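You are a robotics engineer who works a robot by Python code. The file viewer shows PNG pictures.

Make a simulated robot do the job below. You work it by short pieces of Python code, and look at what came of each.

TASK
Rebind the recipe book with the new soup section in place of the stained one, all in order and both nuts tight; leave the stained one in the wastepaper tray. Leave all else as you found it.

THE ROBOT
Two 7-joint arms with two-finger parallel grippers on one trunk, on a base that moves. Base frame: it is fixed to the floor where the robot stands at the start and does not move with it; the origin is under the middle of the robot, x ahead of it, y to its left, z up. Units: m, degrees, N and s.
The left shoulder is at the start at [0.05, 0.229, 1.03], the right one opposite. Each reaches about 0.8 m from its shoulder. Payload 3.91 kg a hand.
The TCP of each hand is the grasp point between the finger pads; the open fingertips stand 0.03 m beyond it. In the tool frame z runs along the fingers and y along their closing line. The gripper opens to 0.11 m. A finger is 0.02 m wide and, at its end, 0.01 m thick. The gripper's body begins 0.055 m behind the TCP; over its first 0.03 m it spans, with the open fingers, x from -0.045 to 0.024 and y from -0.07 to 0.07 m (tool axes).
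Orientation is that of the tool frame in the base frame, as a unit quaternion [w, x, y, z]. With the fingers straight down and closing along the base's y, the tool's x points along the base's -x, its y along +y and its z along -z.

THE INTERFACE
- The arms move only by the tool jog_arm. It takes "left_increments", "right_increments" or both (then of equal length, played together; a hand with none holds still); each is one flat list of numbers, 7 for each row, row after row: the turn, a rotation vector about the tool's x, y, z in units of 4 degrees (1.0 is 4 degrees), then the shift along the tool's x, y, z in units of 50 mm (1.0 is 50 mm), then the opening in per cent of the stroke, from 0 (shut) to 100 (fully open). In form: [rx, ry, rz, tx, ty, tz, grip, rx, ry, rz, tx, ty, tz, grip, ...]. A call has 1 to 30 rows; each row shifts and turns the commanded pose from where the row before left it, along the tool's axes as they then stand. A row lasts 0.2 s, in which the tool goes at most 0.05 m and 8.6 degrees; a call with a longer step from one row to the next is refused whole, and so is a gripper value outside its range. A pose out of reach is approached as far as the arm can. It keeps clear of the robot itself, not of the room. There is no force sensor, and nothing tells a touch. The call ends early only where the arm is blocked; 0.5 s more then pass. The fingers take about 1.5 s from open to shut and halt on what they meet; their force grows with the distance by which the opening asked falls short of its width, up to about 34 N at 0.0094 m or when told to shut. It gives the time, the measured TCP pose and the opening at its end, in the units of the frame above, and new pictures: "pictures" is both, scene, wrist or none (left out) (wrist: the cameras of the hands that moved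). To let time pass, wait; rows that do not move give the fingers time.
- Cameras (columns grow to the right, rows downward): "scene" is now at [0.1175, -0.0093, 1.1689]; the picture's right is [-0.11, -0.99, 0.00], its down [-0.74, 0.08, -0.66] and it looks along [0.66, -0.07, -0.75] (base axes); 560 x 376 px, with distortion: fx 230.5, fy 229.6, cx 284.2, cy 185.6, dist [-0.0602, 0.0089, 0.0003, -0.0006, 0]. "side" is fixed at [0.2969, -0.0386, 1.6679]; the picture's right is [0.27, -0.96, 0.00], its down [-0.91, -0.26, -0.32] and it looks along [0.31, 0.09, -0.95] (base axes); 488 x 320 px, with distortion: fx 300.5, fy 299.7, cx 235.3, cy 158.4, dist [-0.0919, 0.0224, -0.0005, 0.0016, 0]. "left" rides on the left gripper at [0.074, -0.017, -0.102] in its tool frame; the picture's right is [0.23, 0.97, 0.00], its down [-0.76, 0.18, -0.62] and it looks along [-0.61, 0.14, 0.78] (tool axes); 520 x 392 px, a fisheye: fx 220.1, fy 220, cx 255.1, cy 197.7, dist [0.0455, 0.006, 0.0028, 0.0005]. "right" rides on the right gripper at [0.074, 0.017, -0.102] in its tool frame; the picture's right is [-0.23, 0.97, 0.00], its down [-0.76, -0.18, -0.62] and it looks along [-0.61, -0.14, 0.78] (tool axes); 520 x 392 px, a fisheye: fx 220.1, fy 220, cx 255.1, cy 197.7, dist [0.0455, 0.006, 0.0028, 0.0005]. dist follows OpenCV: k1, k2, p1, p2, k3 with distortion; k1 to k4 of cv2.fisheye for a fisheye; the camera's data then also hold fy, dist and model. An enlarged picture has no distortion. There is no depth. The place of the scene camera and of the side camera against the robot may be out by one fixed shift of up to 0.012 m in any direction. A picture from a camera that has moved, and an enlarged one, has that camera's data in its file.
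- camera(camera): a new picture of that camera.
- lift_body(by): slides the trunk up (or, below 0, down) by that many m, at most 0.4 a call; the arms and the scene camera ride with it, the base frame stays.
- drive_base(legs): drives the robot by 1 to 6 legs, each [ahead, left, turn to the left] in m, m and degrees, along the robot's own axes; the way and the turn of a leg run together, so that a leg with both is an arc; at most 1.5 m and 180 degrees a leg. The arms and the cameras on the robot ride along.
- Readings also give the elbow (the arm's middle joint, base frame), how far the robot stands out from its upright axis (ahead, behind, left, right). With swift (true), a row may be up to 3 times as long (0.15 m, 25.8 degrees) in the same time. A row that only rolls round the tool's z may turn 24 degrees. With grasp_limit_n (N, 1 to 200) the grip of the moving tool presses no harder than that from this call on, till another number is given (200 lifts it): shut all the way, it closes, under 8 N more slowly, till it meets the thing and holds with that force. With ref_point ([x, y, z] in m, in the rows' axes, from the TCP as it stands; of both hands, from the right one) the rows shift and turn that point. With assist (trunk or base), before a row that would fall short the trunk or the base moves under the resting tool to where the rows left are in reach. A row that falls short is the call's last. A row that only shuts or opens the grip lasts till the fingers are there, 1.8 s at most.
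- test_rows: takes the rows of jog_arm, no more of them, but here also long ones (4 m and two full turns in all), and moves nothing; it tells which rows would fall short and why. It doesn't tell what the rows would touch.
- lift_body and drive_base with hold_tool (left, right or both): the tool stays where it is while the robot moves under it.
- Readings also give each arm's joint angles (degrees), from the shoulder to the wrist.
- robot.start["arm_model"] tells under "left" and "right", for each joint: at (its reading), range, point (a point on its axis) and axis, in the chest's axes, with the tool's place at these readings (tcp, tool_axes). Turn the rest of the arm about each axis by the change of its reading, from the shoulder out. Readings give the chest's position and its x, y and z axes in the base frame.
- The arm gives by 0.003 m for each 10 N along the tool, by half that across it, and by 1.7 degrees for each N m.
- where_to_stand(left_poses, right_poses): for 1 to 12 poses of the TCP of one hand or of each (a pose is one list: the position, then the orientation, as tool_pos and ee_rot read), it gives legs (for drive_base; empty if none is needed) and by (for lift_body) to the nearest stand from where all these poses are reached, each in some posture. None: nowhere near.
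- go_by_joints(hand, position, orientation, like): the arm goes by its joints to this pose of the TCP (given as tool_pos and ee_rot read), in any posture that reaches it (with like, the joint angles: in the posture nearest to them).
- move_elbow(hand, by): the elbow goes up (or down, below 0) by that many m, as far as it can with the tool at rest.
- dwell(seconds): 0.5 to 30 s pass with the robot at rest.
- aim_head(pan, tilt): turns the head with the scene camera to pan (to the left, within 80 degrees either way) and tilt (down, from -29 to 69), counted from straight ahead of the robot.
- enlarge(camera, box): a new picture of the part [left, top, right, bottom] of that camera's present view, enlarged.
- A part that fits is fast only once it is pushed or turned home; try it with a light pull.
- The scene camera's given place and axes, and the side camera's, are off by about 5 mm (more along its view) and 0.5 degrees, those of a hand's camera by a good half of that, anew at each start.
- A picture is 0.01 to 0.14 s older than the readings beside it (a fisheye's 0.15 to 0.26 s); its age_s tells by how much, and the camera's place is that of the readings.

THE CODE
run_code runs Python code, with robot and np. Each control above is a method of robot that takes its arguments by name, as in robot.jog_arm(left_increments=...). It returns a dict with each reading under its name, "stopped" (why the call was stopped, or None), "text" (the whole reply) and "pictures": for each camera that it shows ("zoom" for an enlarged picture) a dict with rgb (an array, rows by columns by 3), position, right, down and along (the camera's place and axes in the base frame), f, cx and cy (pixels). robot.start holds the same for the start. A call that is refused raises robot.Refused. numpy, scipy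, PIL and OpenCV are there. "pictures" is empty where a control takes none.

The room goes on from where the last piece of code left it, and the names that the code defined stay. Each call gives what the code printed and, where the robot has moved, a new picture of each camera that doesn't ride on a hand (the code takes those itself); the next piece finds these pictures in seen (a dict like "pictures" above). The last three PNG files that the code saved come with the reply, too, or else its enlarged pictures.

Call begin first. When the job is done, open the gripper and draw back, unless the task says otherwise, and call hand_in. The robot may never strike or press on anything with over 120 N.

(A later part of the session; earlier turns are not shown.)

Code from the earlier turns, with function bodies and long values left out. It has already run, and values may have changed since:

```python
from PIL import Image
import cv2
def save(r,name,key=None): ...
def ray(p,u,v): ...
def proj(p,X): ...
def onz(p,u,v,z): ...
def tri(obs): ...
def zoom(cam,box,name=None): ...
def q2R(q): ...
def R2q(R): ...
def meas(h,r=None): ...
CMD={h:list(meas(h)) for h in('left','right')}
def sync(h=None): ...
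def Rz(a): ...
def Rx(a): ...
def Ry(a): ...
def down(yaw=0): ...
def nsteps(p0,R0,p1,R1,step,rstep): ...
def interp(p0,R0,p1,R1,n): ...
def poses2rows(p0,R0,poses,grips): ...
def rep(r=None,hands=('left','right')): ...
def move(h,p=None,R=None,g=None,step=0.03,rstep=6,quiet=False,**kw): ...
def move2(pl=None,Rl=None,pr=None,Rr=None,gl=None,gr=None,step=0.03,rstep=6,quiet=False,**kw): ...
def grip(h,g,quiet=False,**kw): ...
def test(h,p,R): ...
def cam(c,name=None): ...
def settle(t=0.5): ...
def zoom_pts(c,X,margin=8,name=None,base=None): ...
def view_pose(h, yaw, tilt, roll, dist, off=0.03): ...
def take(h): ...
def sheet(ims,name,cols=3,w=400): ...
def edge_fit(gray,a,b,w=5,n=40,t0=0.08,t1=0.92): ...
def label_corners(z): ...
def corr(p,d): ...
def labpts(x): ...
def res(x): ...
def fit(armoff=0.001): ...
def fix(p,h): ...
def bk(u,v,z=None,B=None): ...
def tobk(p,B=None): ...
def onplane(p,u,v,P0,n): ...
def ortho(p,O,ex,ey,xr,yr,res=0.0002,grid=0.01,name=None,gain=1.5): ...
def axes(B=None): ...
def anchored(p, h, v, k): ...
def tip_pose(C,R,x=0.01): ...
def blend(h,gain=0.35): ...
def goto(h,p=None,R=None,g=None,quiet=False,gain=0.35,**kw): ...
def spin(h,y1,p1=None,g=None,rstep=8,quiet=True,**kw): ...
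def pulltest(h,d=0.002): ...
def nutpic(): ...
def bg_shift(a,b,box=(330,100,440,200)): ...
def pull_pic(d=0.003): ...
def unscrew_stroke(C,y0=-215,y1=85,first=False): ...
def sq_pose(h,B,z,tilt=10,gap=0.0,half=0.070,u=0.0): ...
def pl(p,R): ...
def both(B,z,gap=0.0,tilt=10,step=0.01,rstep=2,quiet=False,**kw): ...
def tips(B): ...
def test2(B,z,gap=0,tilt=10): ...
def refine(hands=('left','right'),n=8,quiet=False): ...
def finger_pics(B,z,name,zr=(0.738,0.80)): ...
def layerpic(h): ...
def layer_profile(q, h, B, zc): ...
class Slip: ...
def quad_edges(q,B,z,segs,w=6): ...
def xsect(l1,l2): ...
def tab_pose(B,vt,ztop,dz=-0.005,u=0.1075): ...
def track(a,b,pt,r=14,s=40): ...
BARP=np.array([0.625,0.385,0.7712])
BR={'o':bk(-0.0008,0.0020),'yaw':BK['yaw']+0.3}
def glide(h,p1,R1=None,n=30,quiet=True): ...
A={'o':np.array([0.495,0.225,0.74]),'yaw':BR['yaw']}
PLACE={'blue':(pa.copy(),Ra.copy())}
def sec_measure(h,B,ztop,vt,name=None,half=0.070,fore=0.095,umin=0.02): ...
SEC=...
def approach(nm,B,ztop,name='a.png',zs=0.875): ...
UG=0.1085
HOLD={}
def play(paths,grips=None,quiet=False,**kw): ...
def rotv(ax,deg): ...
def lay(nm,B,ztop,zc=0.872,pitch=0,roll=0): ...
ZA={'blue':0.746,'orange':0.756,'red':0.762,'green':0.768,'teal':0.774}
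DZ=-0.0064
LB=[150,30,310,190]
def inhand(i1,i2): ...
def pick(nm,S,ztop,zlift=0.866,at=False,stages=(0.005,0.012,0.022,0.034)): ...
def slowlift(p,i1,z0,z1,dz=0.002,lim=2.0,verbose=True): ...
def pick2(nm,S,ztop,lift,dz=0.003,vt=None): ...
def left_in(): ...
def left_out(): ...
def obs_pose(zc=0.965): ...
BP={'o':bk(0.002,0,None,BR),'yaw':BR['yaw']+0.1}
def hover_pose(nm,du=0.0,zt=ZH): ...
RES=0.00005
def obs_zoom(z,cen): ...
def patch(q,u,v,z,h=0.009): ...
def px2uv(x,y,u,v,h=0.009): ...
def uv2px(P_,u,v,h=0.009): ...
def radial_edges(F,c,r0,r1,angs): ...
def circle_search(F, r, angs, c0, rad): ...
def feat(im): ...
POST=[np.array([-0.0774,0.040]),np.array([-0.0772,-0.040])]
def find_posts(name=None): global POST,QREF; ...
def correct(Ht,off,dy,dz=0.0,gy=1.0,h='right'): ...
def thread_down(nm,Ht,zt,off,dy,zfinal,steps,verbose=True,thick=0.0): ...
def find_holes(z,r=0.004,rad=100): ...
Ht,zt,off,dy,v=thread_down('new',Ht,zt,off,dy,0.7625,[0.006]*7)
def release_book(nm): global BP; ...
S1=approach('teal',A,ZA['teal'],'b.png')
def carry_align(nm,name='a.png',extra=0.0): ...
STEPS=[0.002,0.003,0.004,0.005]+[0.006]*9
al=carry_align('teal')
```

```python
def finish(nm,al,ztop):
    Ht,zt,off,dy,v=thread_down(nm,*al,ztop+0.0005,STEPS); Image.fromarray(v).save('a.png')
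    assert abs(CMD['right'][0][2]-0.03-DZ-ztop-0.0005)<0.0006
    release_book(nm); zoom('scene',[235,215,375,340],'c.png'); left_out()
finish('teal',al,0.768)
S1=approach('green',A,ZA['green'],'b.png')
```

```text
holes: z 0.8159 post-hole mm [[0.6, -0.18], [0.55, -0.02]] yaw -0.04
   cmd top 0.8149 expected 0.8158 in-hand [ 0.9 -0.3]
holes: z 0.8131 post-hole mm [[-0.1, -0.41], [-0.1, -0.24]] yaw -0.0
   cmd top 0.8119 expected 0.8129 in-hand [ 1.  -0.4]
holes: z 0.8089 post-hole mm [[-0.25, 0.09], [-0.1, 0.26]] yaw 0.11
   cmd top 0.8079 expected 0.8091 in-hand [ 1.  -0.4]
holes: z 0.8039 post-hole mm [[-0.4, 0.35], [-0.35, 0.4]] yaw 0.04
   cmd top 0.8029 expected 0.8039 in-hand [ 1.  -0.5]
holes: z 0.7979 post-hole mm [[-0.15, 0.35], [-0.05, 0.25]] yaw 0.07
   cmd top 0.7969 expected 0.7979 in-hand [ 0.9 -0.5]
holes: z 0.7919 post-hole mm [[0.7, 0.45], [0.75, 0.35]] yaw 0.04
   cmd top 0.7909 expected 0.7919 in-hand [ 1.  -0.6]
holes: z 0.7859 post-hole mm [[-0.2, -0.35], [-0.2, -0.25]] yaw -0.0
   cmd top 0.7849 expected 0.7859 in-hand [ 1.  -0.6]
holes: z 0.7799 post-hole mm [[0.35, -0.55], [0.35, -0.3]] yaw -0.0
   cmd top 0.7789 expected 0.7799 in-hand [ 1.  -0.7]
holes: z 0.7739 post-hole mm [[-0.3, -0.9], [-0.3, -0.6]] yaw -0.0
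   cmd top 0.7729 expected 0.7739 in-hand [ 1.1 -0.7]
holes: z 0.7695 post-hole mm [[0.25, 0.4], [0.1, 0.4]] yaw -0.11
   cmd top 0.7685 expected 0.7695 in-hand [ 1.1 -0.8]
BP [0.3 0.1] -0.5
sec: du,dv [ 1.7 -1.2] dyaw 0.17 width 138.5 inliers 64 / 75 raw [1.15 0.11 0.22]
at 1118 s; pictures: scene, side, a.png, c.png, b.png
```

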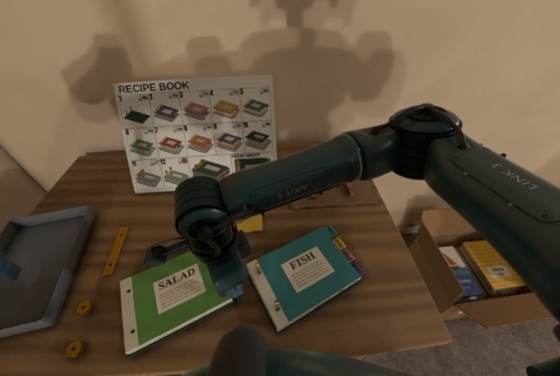

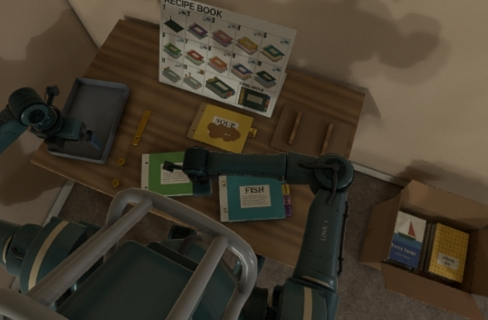

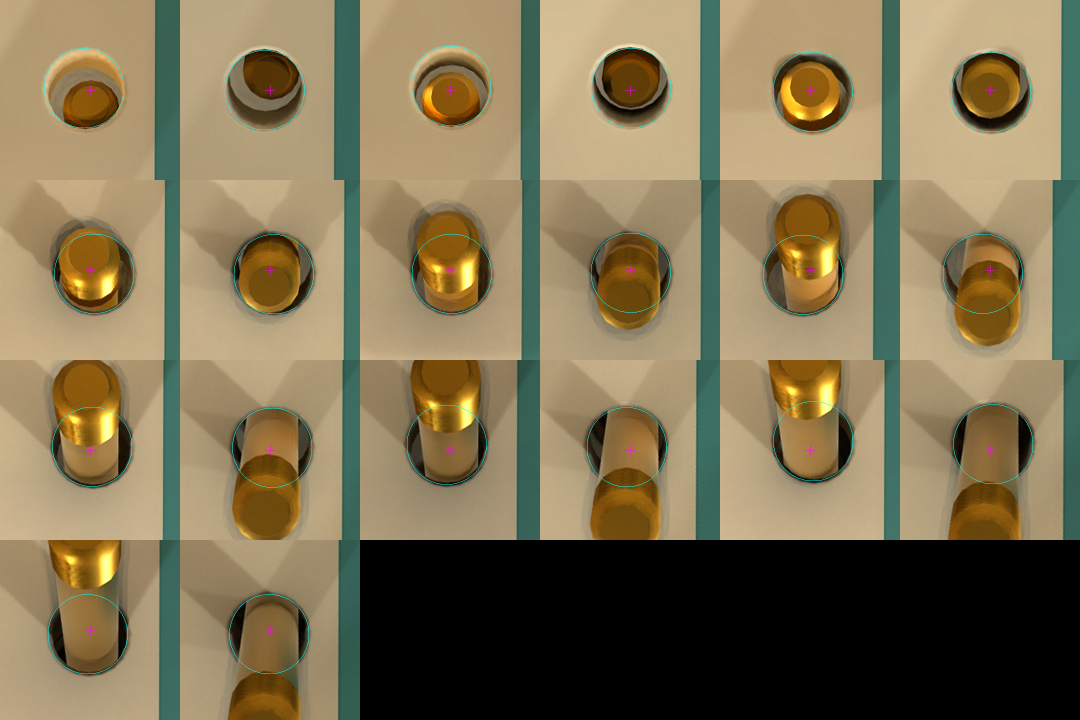

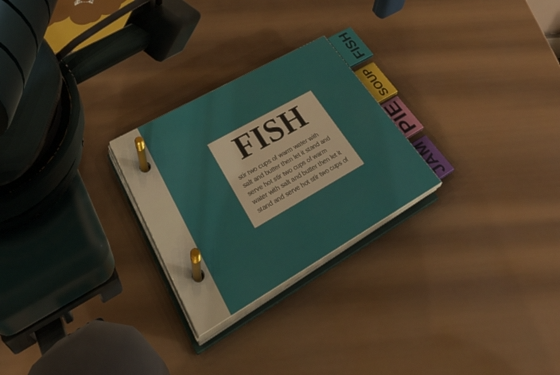

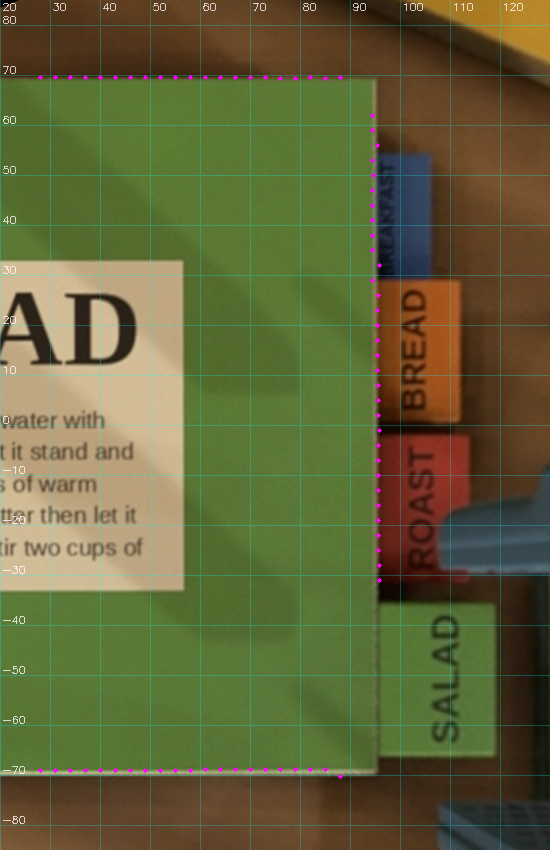

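```python
S1['o']=bk(-0.0008,0,None,S1)
pick2('green',S1,ZA['green'],0.012,dz=0.004)
al=carry_align('green')
```

```text
right pos [0.4828 0.1056 0.7913] err_mm [ 0.8  1.1 -0.3] rerr [-0.01 -0.41 -0.22] w 0.0303 j [80.1, 5.5, -100.6, 103.7, -102.8, 81.4, -9.0]
  t 1121.1 stopped None chest [0.1576, 0.049, 1.0875]
green lifted 0.012 True
in-hand [0.8 0.1]
posts [[-78.28, 39.31], [-78.49, -40.4]] spacing 79.71
holes: z 0.8235 post-hole mm [[1.43, 0.06], [1.03, 0.35]] yaw -0.29
holes: z 0.8212 post-hole mm [[0.81, 1.25], [0.56, 1.55]] yaw -0.18
holes: z 0.8187 post-hole mm [[-0.85, -1.34], [-0.4, -1.05]] yaw 0.32
at 1150 s; pictures: scene, side, a.png
```

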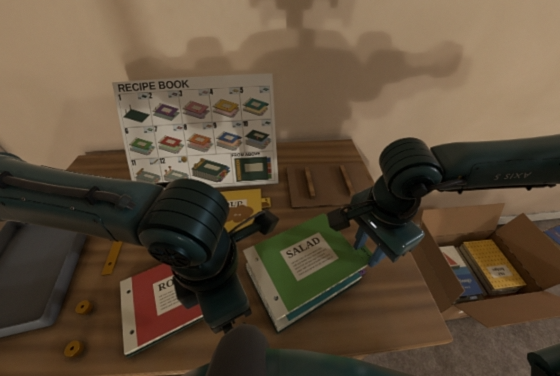

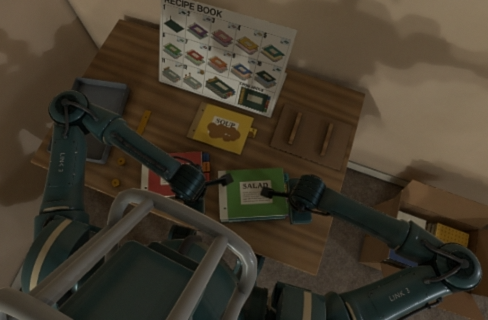

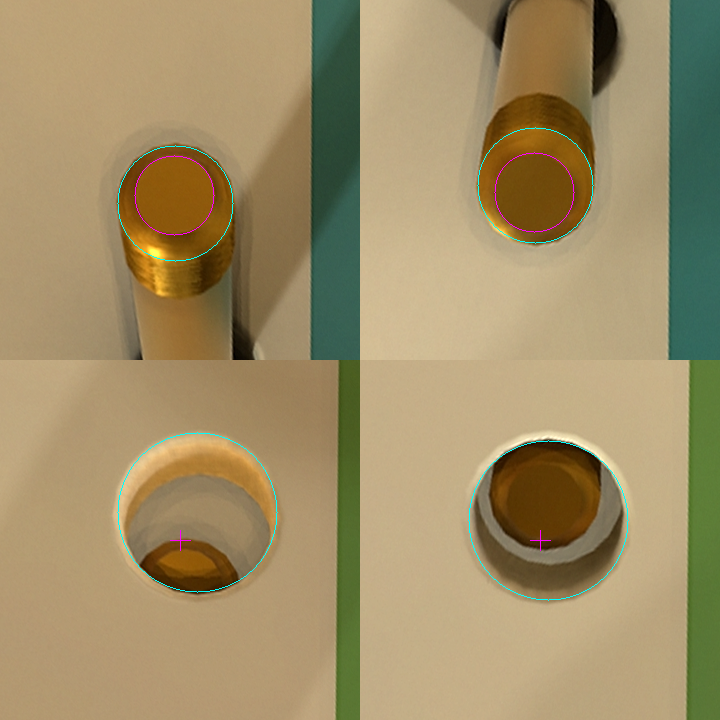

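```python
def trim(al,extra=0.0):
    for i in range(4):
        Ht,zt,off,dy=al
        if np.abs(off).max()<0.0007: break
        correct(Ht,off,dy if abs(dy)>0.45 else 0,gy=0.6); al=find_holes(zt)[:4]
    assert np.abs(al[2]).max()<0.0012
    return al
al=trim(al)
finish('green',al,0.774)
S1=approach('red',A,ZA['red'],'b.png')
```

```text
holes: z 0.8183 post-hole mm [[-0.59, -0.4], [-0.09, -0.11]] yaw 0.36
holes: z 0.8167 post-hole mm [[-0.26, 0.56], [0.19, 0.85]] yaw 0.32
   cmd top 0.8163 expected 0.8163 in-hand [1.2 0.3]
holes: z 0.8134 post-hole mm [[-0.24, -0.7], [0.26, -0.41]] yaw 0.36
   cmd top 0.8133 expected 0.8137 in-hand [1.2 0.3]
holes: z 0.8091 post-hole mm [[-0.9, -0.67], [-0.34, -0.38]] yaw 0.39
   cmd top 0.8093 expected 0.8094 in-hand [1.3 0.3]
holes: z 0.8041 post-hole mm [[-0.1, -0.25], [0.4, 0.15]] yaw 0.36
   cmd top 0.8043 expected 0.8041 in-hand [1.2 0.2]
holes: z 0.7981 post-hole mm [[0.35, 0.55], [0.85, 0.55]] yaw 0.36
   cmd top 0.7983 expected 0.7981 in-hand [1.3 0.2]
holes: z 0.7921 post-hole mm [[-0.3, 0.2], [0.1, 0.4]] yaw 0.29
   cmd top 0.7923 expected 0.7921 in-hand [1.3 0.3]
holes: z 0.7861 post-hole mm [[-0.45, -0.15], [-0.05, 0.25]] yaw 0.29
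   cmd top 0.7863 expected 0.7861 in-hand [1.4 0.3]
holes: z 0.7801 post-hole mm [[-0.1, -0.65], [0.35, -0.55]] yaw 0.32
   cmd top 0.7803 expected 0.7801 in-hand [1.4 0.3]
holes: z 0.7743 post-hole mm [[-0.0, -0.2], [0.3, 0.35]] yaw 0.21
   cmd top 0.7745 expected 0.7743 in-hand [1.5 0.4]
BP [ 1.2 -0.4] -0.92
sec: du,dv [-2.1 -2.3] dyaw -0.63 width 138.2 inliers 70 / 72 raw [-1.95 -1.34 -0.67]
at 1186 s; pictures: scene, side, a.png, c.png, b.png
```

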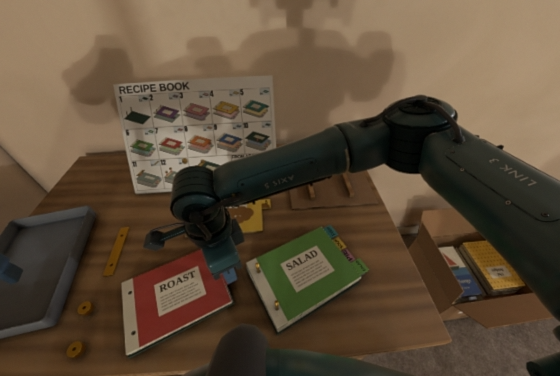

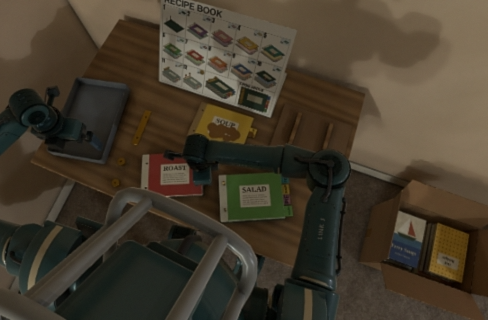

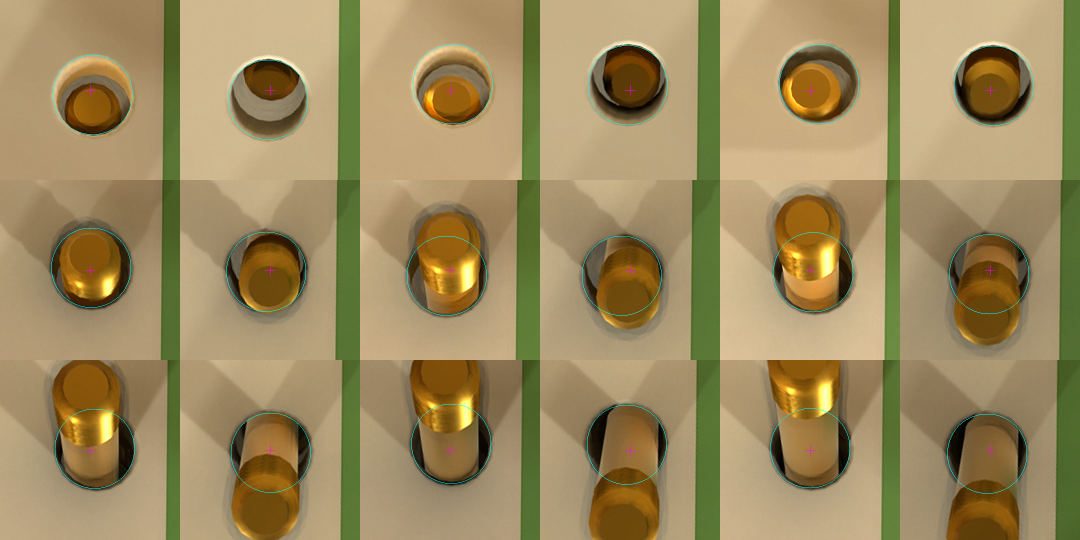

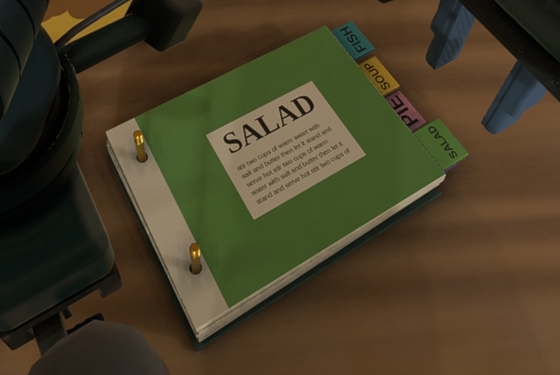

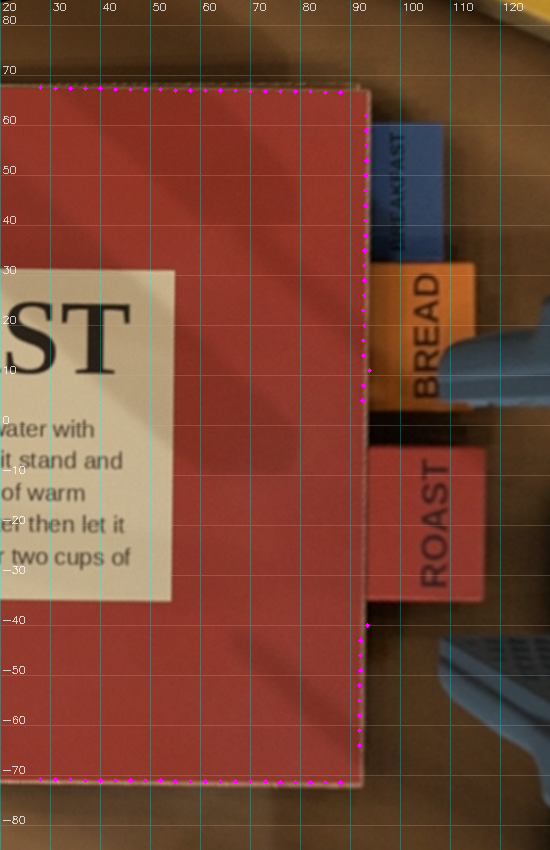

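```python
BP={'o':bk(0.0005,0.0,None,BR),'yaw':BR['yaw']-0.45}
pick2('red',S1,ZA['red'],0.012,dz=0.004)
al=trim(carry_align('red','d.png'))
finish('red',al,0.780)
S1=approach('orange',A,ZA['orange'],'b.png')
```

```text
right pos [0.5111 0.1177 0.7855] err_mm [ 0.6 -0.2 -0.1] rerr [ 0.09 -0.07 -0.47] w 0.0303 j [82.3, 2.6, -103.2, 95.8, -99.5, 77.4, -13.0]
  t 1189.2 stopped None chest [0.1594, 0.0508, 1.0897]
red lifted 0.012 True
in-hand [ 0.5 -0.1]
posts [[-77.15, 39.61], [-77.31, -40.57]] spacing 80.18
holes: z 0.8239 post-hole mm [[-1.26, 1.51], [-1.31, 1.33]] yaw -0.04
holes: z 0.8217 post-hole mm [[-0.05, 0.29], [-0.1, 0.11]] yaw -0.04
holes: z 0.8186 post-hole mm [[0.55, -0.06], [0.45, -0.24]] yaw -0.07
holes: z 0.8164 post-hole mm [[0.15, -0.01], [0.1, -0.19]] yaw -0.04
   cmd top 0.8158 expected 0.8166 in-hand [ 0.8 -0.2]
holes: z 0.8138 post-hole mm [[-0.21, -0.03], [-0.36, -0.21]] yaw -0.11
   cmd top 0.8128 expected 0.8134 in-hand [ 0.8 -0.2]
holes: z 0.8092 post-hole mm [[-0.49, 0.59], [-0.44, 0.41]] yaw 0.04
   cmd top 0.8088 expected 0.8098 in-hand [ 0.8 -0.2]
holes: z 0.8042 post-hole mm [[0.1, 0.0], [-0.15, 0.35]] yaw -0.18
   cmd top 0.8038 expected 0.8042 in-hand [ 0.9 -0.2]
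holes: z 0.7982 post-hole mm [[0.1, -0.5], [0.1, -0.6]] yaw 0.0
   cmd top 0.7978 expected 0.7982 in-hand [ 0.9 -0.3]
holes: z 0.7922 post-hole mm [[-0.1, 0.35], [-0.25, 0.0]] yaw -0.11
   cmd top 0.7918 expected 0.7922 in-hand [ 0.9 -0.3]
holes: z 0.7862 post-hole mm [[0.2, 0.65], [-0.0, 0.6]] yaw -0.14
   cmd top 0.7858 expected 0.7862 in-hand [ 1.  -0.3]
holes: z 0.7809 post-hole mm [[0.55, -0.3], [0.6, -0.2]] yaw 0.04
   cmd top 0.7805 expected 0.7809 in-hand [ 1.  -0.3]
BP [-0.9  2. ] -0.51
sec: du,dv [ 1.6 -0. ] dyaw -0.4 width 139.7 inliers 57 / 71 raw [ 1.67  0.56 -0.46]
at 1250 s; pictures: scene, side, a.png, c.png, b.png
```

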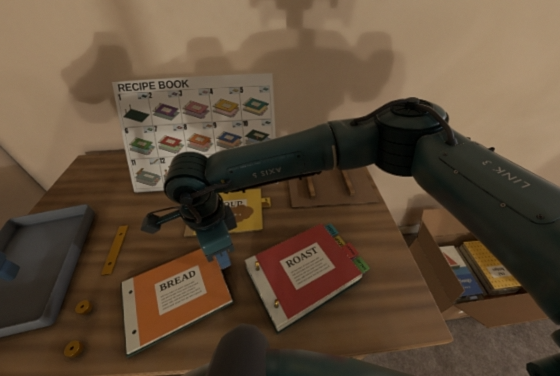

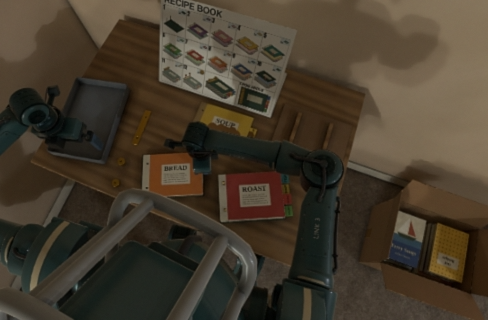

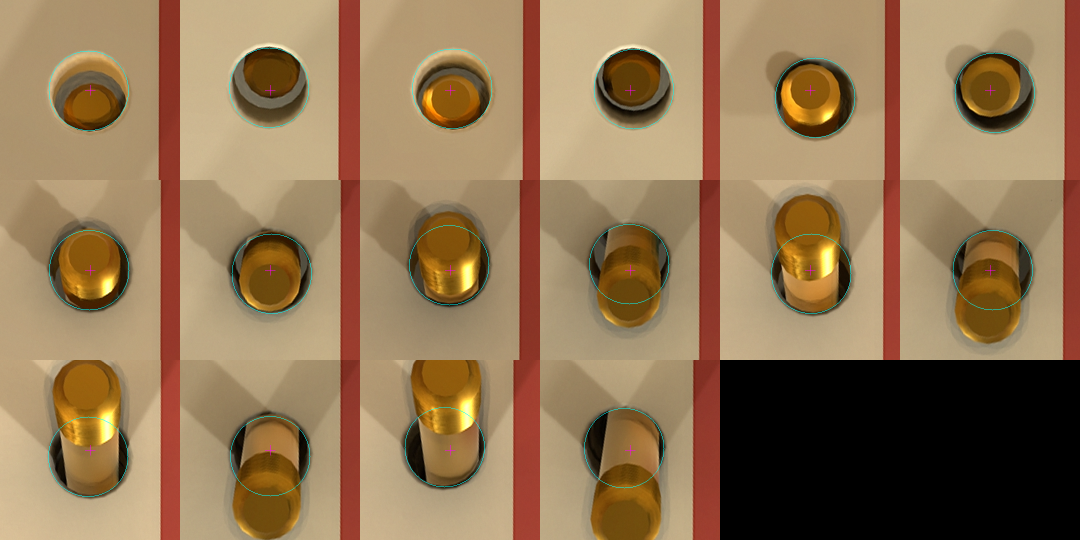

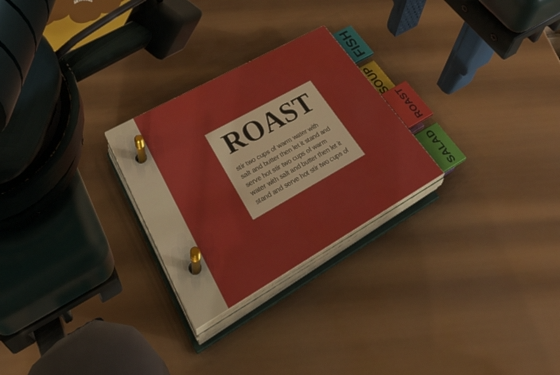

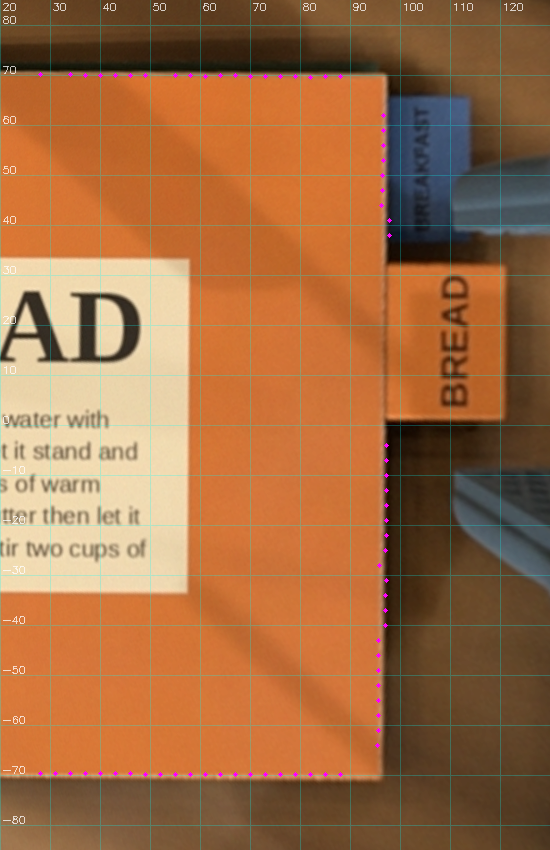

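```python
pick2('orange',S1,ZA['orange'],0.012,dz=0.004)
al=trim(carry_align('orange','d.png'))
finish('orange',al,0.786)
pa,Ra=PLACE['blue']
move('right',[pa[0],pa[1],0.875],Ra,g=36,quiet=True); goto('right',pa+[0,0,0.025],Ra,quiet=True); refine(['right'],n=4,quiet=True)
S1=sec_measure('right',A,0.750,0.051,'b.png',half=0.0725,fore=0.0975)
```

```text
right pos [0.5465 0.1262 0.7792] err_mm [-0.  -0.  -0.4] rerr [-0.12  0.23 -0.13] w 0.0303 j [81.9, 1.0, -101.7, 87.2, -97.6, 78.1, -20.9]
  t 1253.6 stopped None chest [0.1592, 0.0494, 1.084]
orange lifted 0.012 True
in-hand [ 0.4 -0.2]
posts [[-77.43, 39.64], [-77.54, -40.31]] spacing 79.95
holes: z 0.8235 post-hole mm [[3.18, -1.45], [3.28, -1.39]] yaw 0.07
holes: z 0.8214 post-hole mm [[-0.25, -0.33], [-0.25, -0.27]] yaw 0.0
holes: z 0.8189 post-hole mm [[-0.41, -0.55], [-0.46, -0.5]] yaw -0.04
holes: z 0.8167 post-hole mm [[0.5, -0.4], [0.5, -0.35]] yaw 0.0
   cmd top 0.8161 expected 0.8169 in-hand [ 0.7 -0.2]
holes: z 0.8139 post-hole mm [[0.54, 0.27], [0.59, 0.33]] yaw 0.04
   cmd top 0.8131 expected 0.8137 in-hand [ 0.7 -0.2]
holes: z 0.809 post-hole mm [[-0.18, 0.1], [-0.08, 0.15]] yaw 0.07
   cmd top 0.8091 expected 0.8099 in-hand [ 0.7 -0.2]
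holes: z 0.804 post-hole mm [[-0.75, -0.25], [-0.8, 0.1]] yaw -0.04
   cmd top 0.8041 expected 0.804 in-hand [ 0.8 -0.2]
holes: z 0.798 post-hole mm [[-0.3, 0.15], [-0.25, 0.4]] yaw 0.04
   cmd top 0.7981 expected 0.798 in-hand [ 0.8 -0.1]
holes: z 0.792 post-hole mm [[0.15, 0.0], [0.2, 0.25]] yaw 0.04
   cmd top 0.7921 expected 0.792 in-hand [ 0.8 -0.1]
holes: z 0.7864 post-hole mm [[-0.0, -0.2], [-0.05, 0.3]] yaw -0.04
   cmd top 0.7865 expected 0.7864 in-hand [ 0.8 -0.1]
BP [1.7 0.2] -0.44
sec: du,dv [-1.3  1.9] dyaw 0.0 width 145.6 inliers 69 / 69 raw [-0.59  1.3  -0.11]
at 1314 s; pictures: scene, side, a.png, c.png, b.png
```

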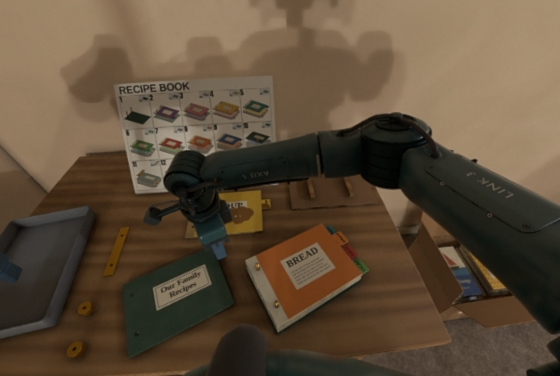

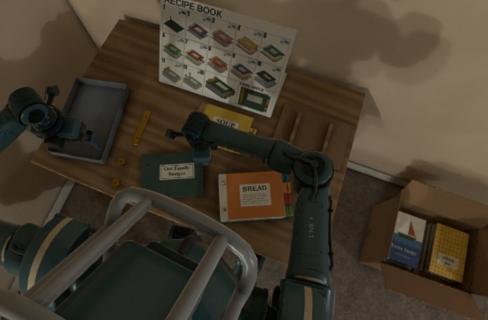

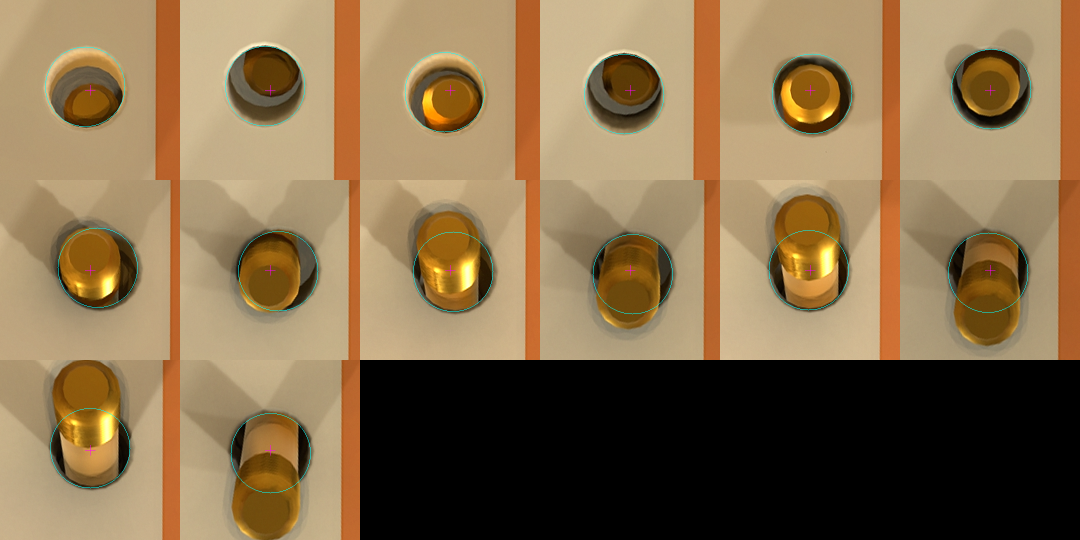

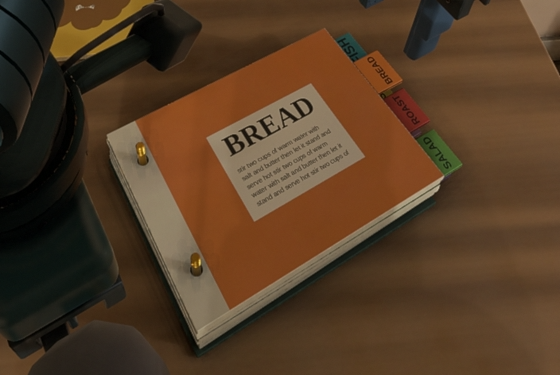

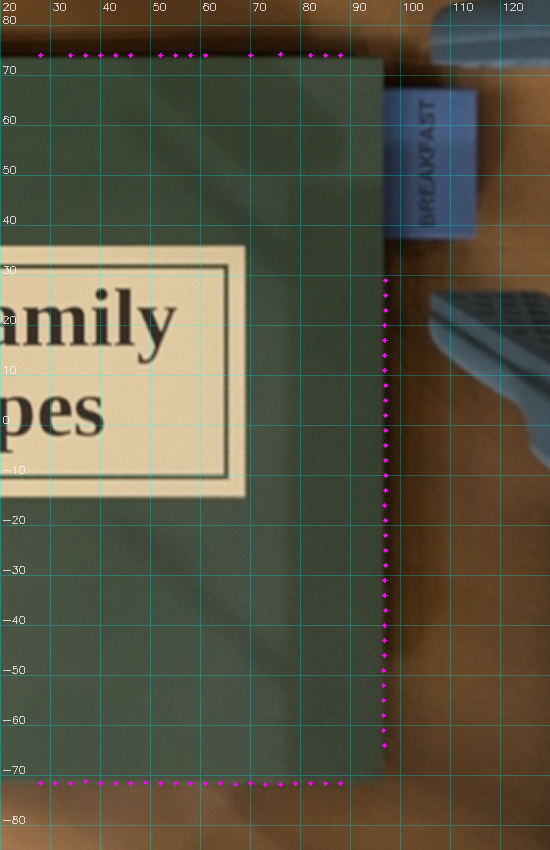

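```python
UG=0.1093; DZ=-0.0059
BP={'o':bk(0.0005,0.0,None,BR),'yaw':BR['yaw']-0.45}
pick2('blue',S1,0.746,0.012,dz=0.004)
al=carry_align('blue','a.png',extra=0.004)
print(inhand(HOLD['blue'],zoom('right',LB)['rgb'])); rep(hands=['right'])
```

```text
right pos [0.5805 0.1395 0.7698] err_mm [ 0.1 -0.9 -0.3] rerr [-0.07 -0.09 -0.12] w 0.0305 j [78.5, -2.7, -100.2, 75.6, -99.0, 78.1, -28.7]
  t 1317.5 stopped None chest [0.1597, 0.0499, 1.0914]
blue lifted 0.012 True
in-hand [ 1.  -0.8]
posts [[-77.9, 40.18], [-78.11, -39.49]] spacing 79.66
holes: z 0.8265 post-hole mm [[0.21, 1.46], [-0.29, 1.8]] yaw -0.36
holes: z 0.8244 post-hole mm [[0.35, 0.68], [-0.15, 1.02]] yaw -0.36
holes: z 0.8224 post-hole mm [[1.15, -0.52], [1.65, -0.18]] yaw 0.36
[ 1.7 -1.2]
right pos [ 0.5732 -0.1198  0.8425] err_mm [-1.1  0.3 -0.7] rerr [-0.07 -0.09  0.03] w 0.0305 j [89.1, 45.4, -98.5, 112.7, -94.3, 81.8, -40.4]
  t 1347.6 stopped None chest [0.1593, 0.0496, 1.0827]
at 1348 s; pictures: scene, side, a.png
```

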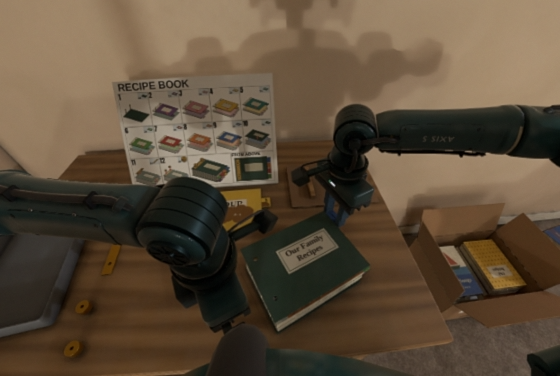

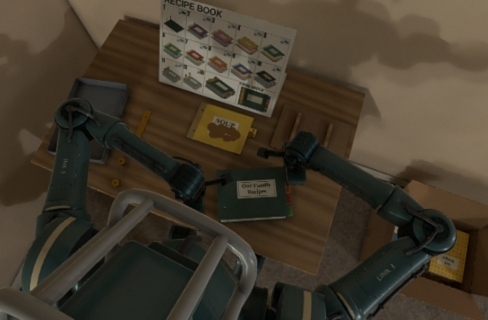

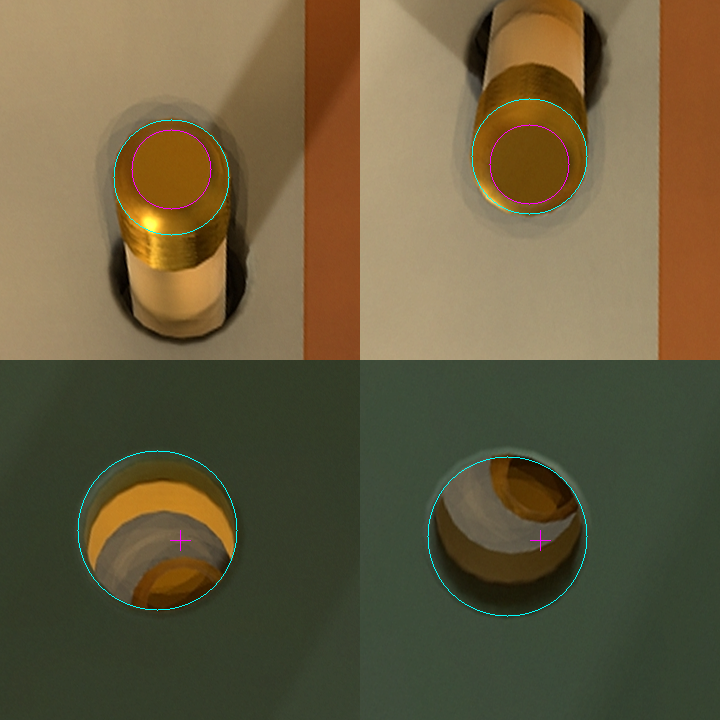

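```python
HOLD['blue']=zoom('right',LB)['rgb']
al=trim(al)
Ht,zt,off,dy,v=thread_down('blue',*al,0.7928,[0.002,0.003,0.004,0.004,0.005,0.005,0.005,0.005]); Image.fromarray(v).save('a.png'); rep(hands=['right'])
zoom('scene',[235,215,375,340],'c.png');
```

```text
holes: z 0.8227 post-hole mm [[-0.0, -0.32], [0.44, 0.02]] yaw 0.32
holes: z 0.8204 post-hole mm [[-0.25, 0.21], [0.26, 0.54]] yaw 0.36
   cmd top 0.8171 expected 0.8207 in-hand [ 0.1 -0.1]
holes: z 0.8181 post-hole mm [[-0.91, -0.41], [-0.41, -0.08]] yaw 0.36
   cmd top 0.8141 expected 0.8174 in-hand [ 0.2 -0.2]
holes: z 0.8138 post-hole mm [[0.15, 0.53], [0.65, 0.87]] yaw 0.36
   cmd top 0.8101 expected 0.8141 in-hand [ 0.3 -0.2]
holes: z 0.809 post-hole mm [[-0.59, -0.67], [0.26, -0.34]] yaw 0.61
   cmd top 0.8061 expected 0.8098 in-hand [ 0.4 -0.3]
holes: z 0.804 post-hole mm [[-0.7, -0.25], [0.0, 0.3]] yaw 0.5
   cmd top 0.8011 expected 0.804 in-hand [ 0.5 -0.3]
holes: z 0.799 post-hole mm [[0.1, -0.2], [1.0, 0.6]] yaw 0.64
   cmd top 0.7961 expected 0.799 in-hand [ 0.6 -0.2]
holes: z 0.7957 post-hole mm [[-0.5, -0.75], [0.15, 0.3]] yaw 0.46
   cmd top 0.7928 expected 0.7957 in-hand [ 0.6 -0.3]
right pos [ 0.5723 -0.1218  0.8169] err_mm [-2.4 -0.4  0. ] rerr [-0.    0.    0.03] w 0.0305 j [86.2, 45.2, -99.8, 111.5, -97.1, 79.3, -40.9]
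  t 1358.6 stopped None chest [0.1593, 0.0496, 1.0827]
at 1359 s; pictures: scene, side, a.png, c.png
```

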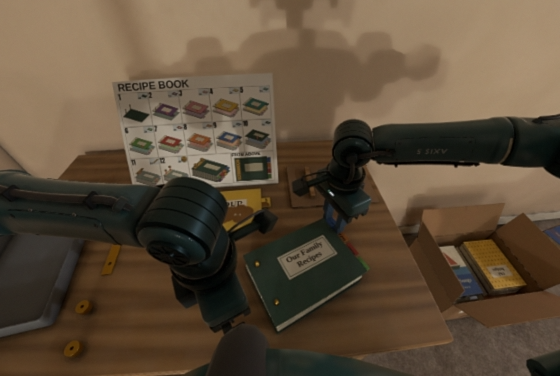

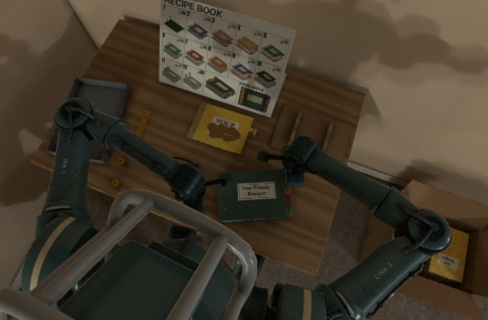

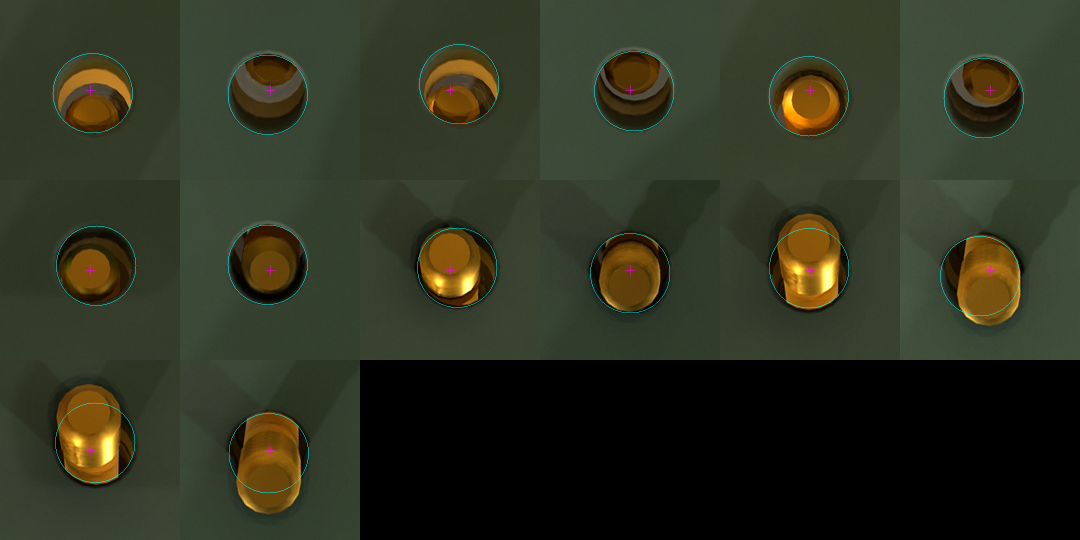

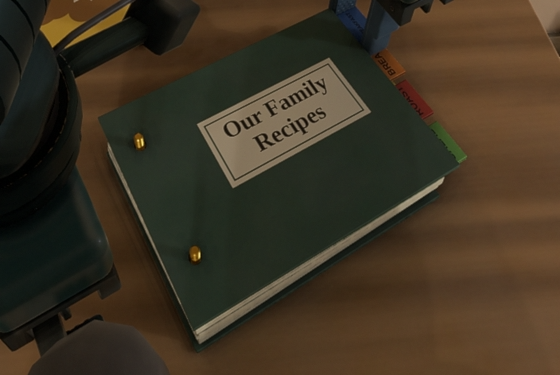

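```python
release_book('blue')
move('right',[0.58,-0.22,0.90],quiet=True)
v1=find_posts(); PB=[bk(*POST[0],0.81,BR),bk(*POST[1],0.81,BR)]
PF={'o':(PB[0]+PB[1])/2,'yaw':np.degrees(np.arctan2(*(PB[0]-PB[1])[[1,0]]))}; print(PF)
left_out()
spin('left',-180,BARP+[0,0,0.12],g=32); goto('left',BARP+[0,0,0.025],quiet=True); refine(['left'],n=4)
q=fix(zoom_pts('left',[BARP+[a,b_,-0.028] for a in(-0.06,0.07) for b_ in(-0.015,0.015)],3),'left')
ortho(q,meas('left')[0]*[1,1,0]+[0,0,0.743],[1,0,0],[0,1,0],(-0.075,0.075),(-0.02,0.02),0.00014,grid=0.005,name='a.png');
```

```text
BP [2.  1.6] -1.06
posts [[-77.97, 40.21], [-78.23, -39.52]] spacing 79.73
{'o': array([0.4647, 0.0418, 0.81  ]), 'yaw': np.float64(18.980953033605)}
left offset mm [-0.5 -0.1  0.8] deg [ 0.17 -0.06  0.03] sd [0.92 0.7  0.37] [0.1  0.07 0.04]
at 1379 s; pictures: scene, side, a.png
```

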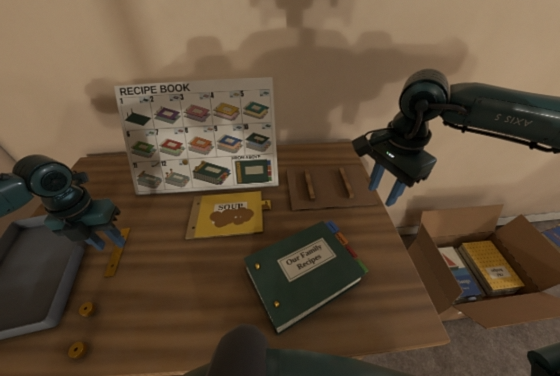

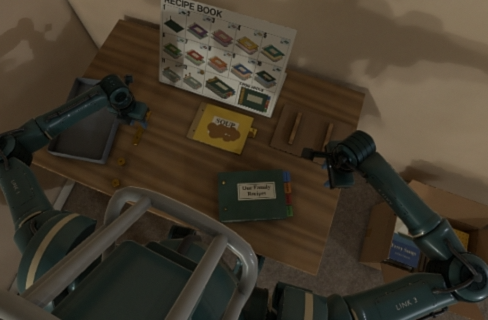

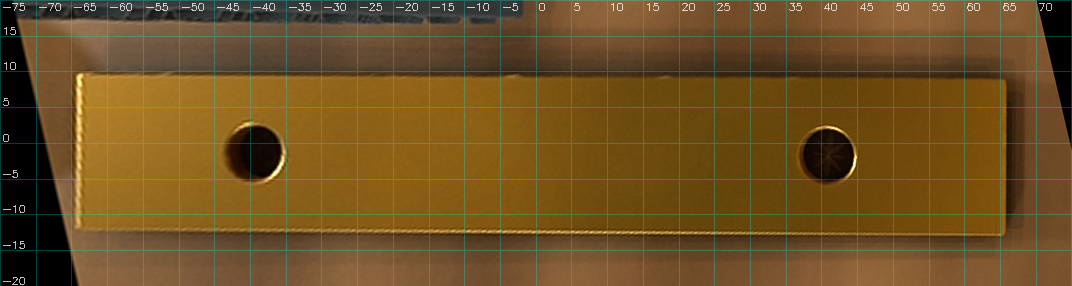

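```python
pb=BARP+[0.0007,-0.0014,-0.0007]
move('left',pb+[0,0,0.01],quiet=True); move('left',pb,step=0.003,quiet=True); settle()
grip('left',0,quiet=True); settle(); rep(hands=['left'])
move('left',pb+[0,0,0.02],step=0.003,quiet=True); move('left',pb+[0,0,0.11],quiet=True)
UP,VP=axes(PF); YB=PF['yaw']-180
spin('left',YB,bk(-0.018,0,0.875,PF)); goto('left',bk(-0.018,0,0.8445,PF),down(YB),step=0.008)
def bar_look(name):
    b=cam('left'); zb=meas('left')[0][2]-0.0275; ims=[]; qs=[]
    for v in(0.04,-0.04):
        q=fix(zoom_pts('left',[bk(a,v+c,0.813,PF) for a in(-0.03,0.012) for c in(-0.014,0.014)],2,base=b),'left'); qs.append(q)
        ims.append(np.hstack([ortho(q,bk(0,0,z,PF),UP,VP,(-0.03,0.012),(v-0.012,v+0.012),0.00008,grid=0.005) for z in(zb,0.810)]))
    Image.fromarray(np.vstack(ims)).save(name); print('bar z',zb,'tool',tobk(meas('left')[0],PF)); return qs
qs=bar_look('a.png')
```

```text
left pos [0.6266 0.3842 0.7701] err_mm [ 0.9  0.6 -0.4] rerr [-0.  0. -0.] w 0.0211 j [66.4, 58.7, -82.1, 92.5, 77.3, -78.2, -145.7]
  t 1382.3 stopped None chest [0.1589, 0.0501, 1.0943]
left pos [0.4587 0.0598 0.8456] err_mm [-0.2  0.9  1.1] rerr [-0.24  0.08 -0.23] w 0.0211 j [74.7, 18.5, -87.6, 120.9, 76.2, -95.0, -59.7]
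  t 1390.8 stopped None chest [0.1588, 0.0483, 1.0911]
bar z 0.8181 tool [-0.019   0.0001  0.8456]
at 1391 s; pictures: scene, side, a.png
```

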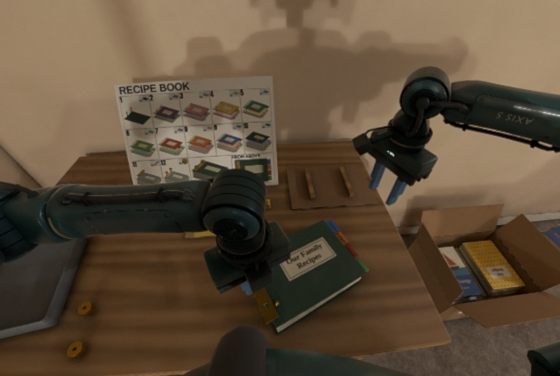

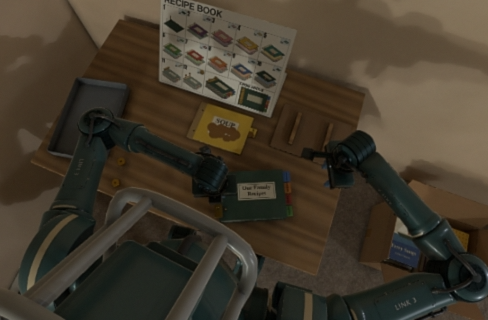

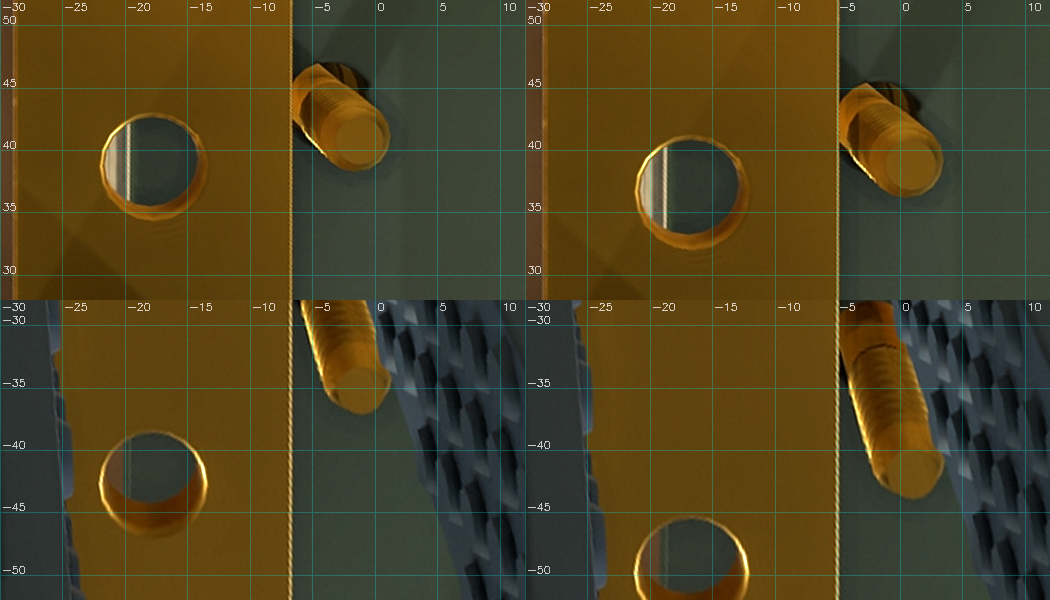

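```python
move('left',CMD['left'][0]+0.01845*UP,step=0.003,quiet=True); settle()
BB=[200,80,320,240]; ims=[zoom('left',BB)['rgb']]
for dz in(0.005,0.004,0.004):
    move('left',CMD['left'][0]-[0,0,dz],step=0.0015,quiet=True); settle(); rep(hands=['left']); ims.append(zoom('left',BB)['rgb'])
sheet(ims,'a.png',2,520)
```

```text
left pos [0.465  0.0421 0.8408] err_mm [0.1 0.7 1.3] rerr [-0.36  0.06 -0.23] w 0.0211 j [74.5, 15.2, -88.0, 116.9, 75.6, -94.6, -60.3]
  t 1394.7 stopped None chest [0.1588, 0.0483, 1.0911]
left pos [0.4644 0.042  0.8366] err_mm [-0.5  0.6  1.1] rerr [-0.24  0.08 -0.23] w 0.0211 j [74.1, 15.4, -88.4, 116.9, 75.0, -94.2, -60.4]
  t 1396.2 stopped None chest [0.1588, 0.0483, 1.0911]
left pos [0.4651 0.0422 0.8321] err_mm [0.2 0.8 0.6] rerr [-0.24  0.08 -0.23] w 0.0211 j [73.8, 15.4, -88.8, 116.8, 74.5, -93.9, -60.5]
  t 1397.6 stopped None chest [0.1588, 0.0483, 1.0911]
at 1398 s; pictures: scene, side, a.png
```

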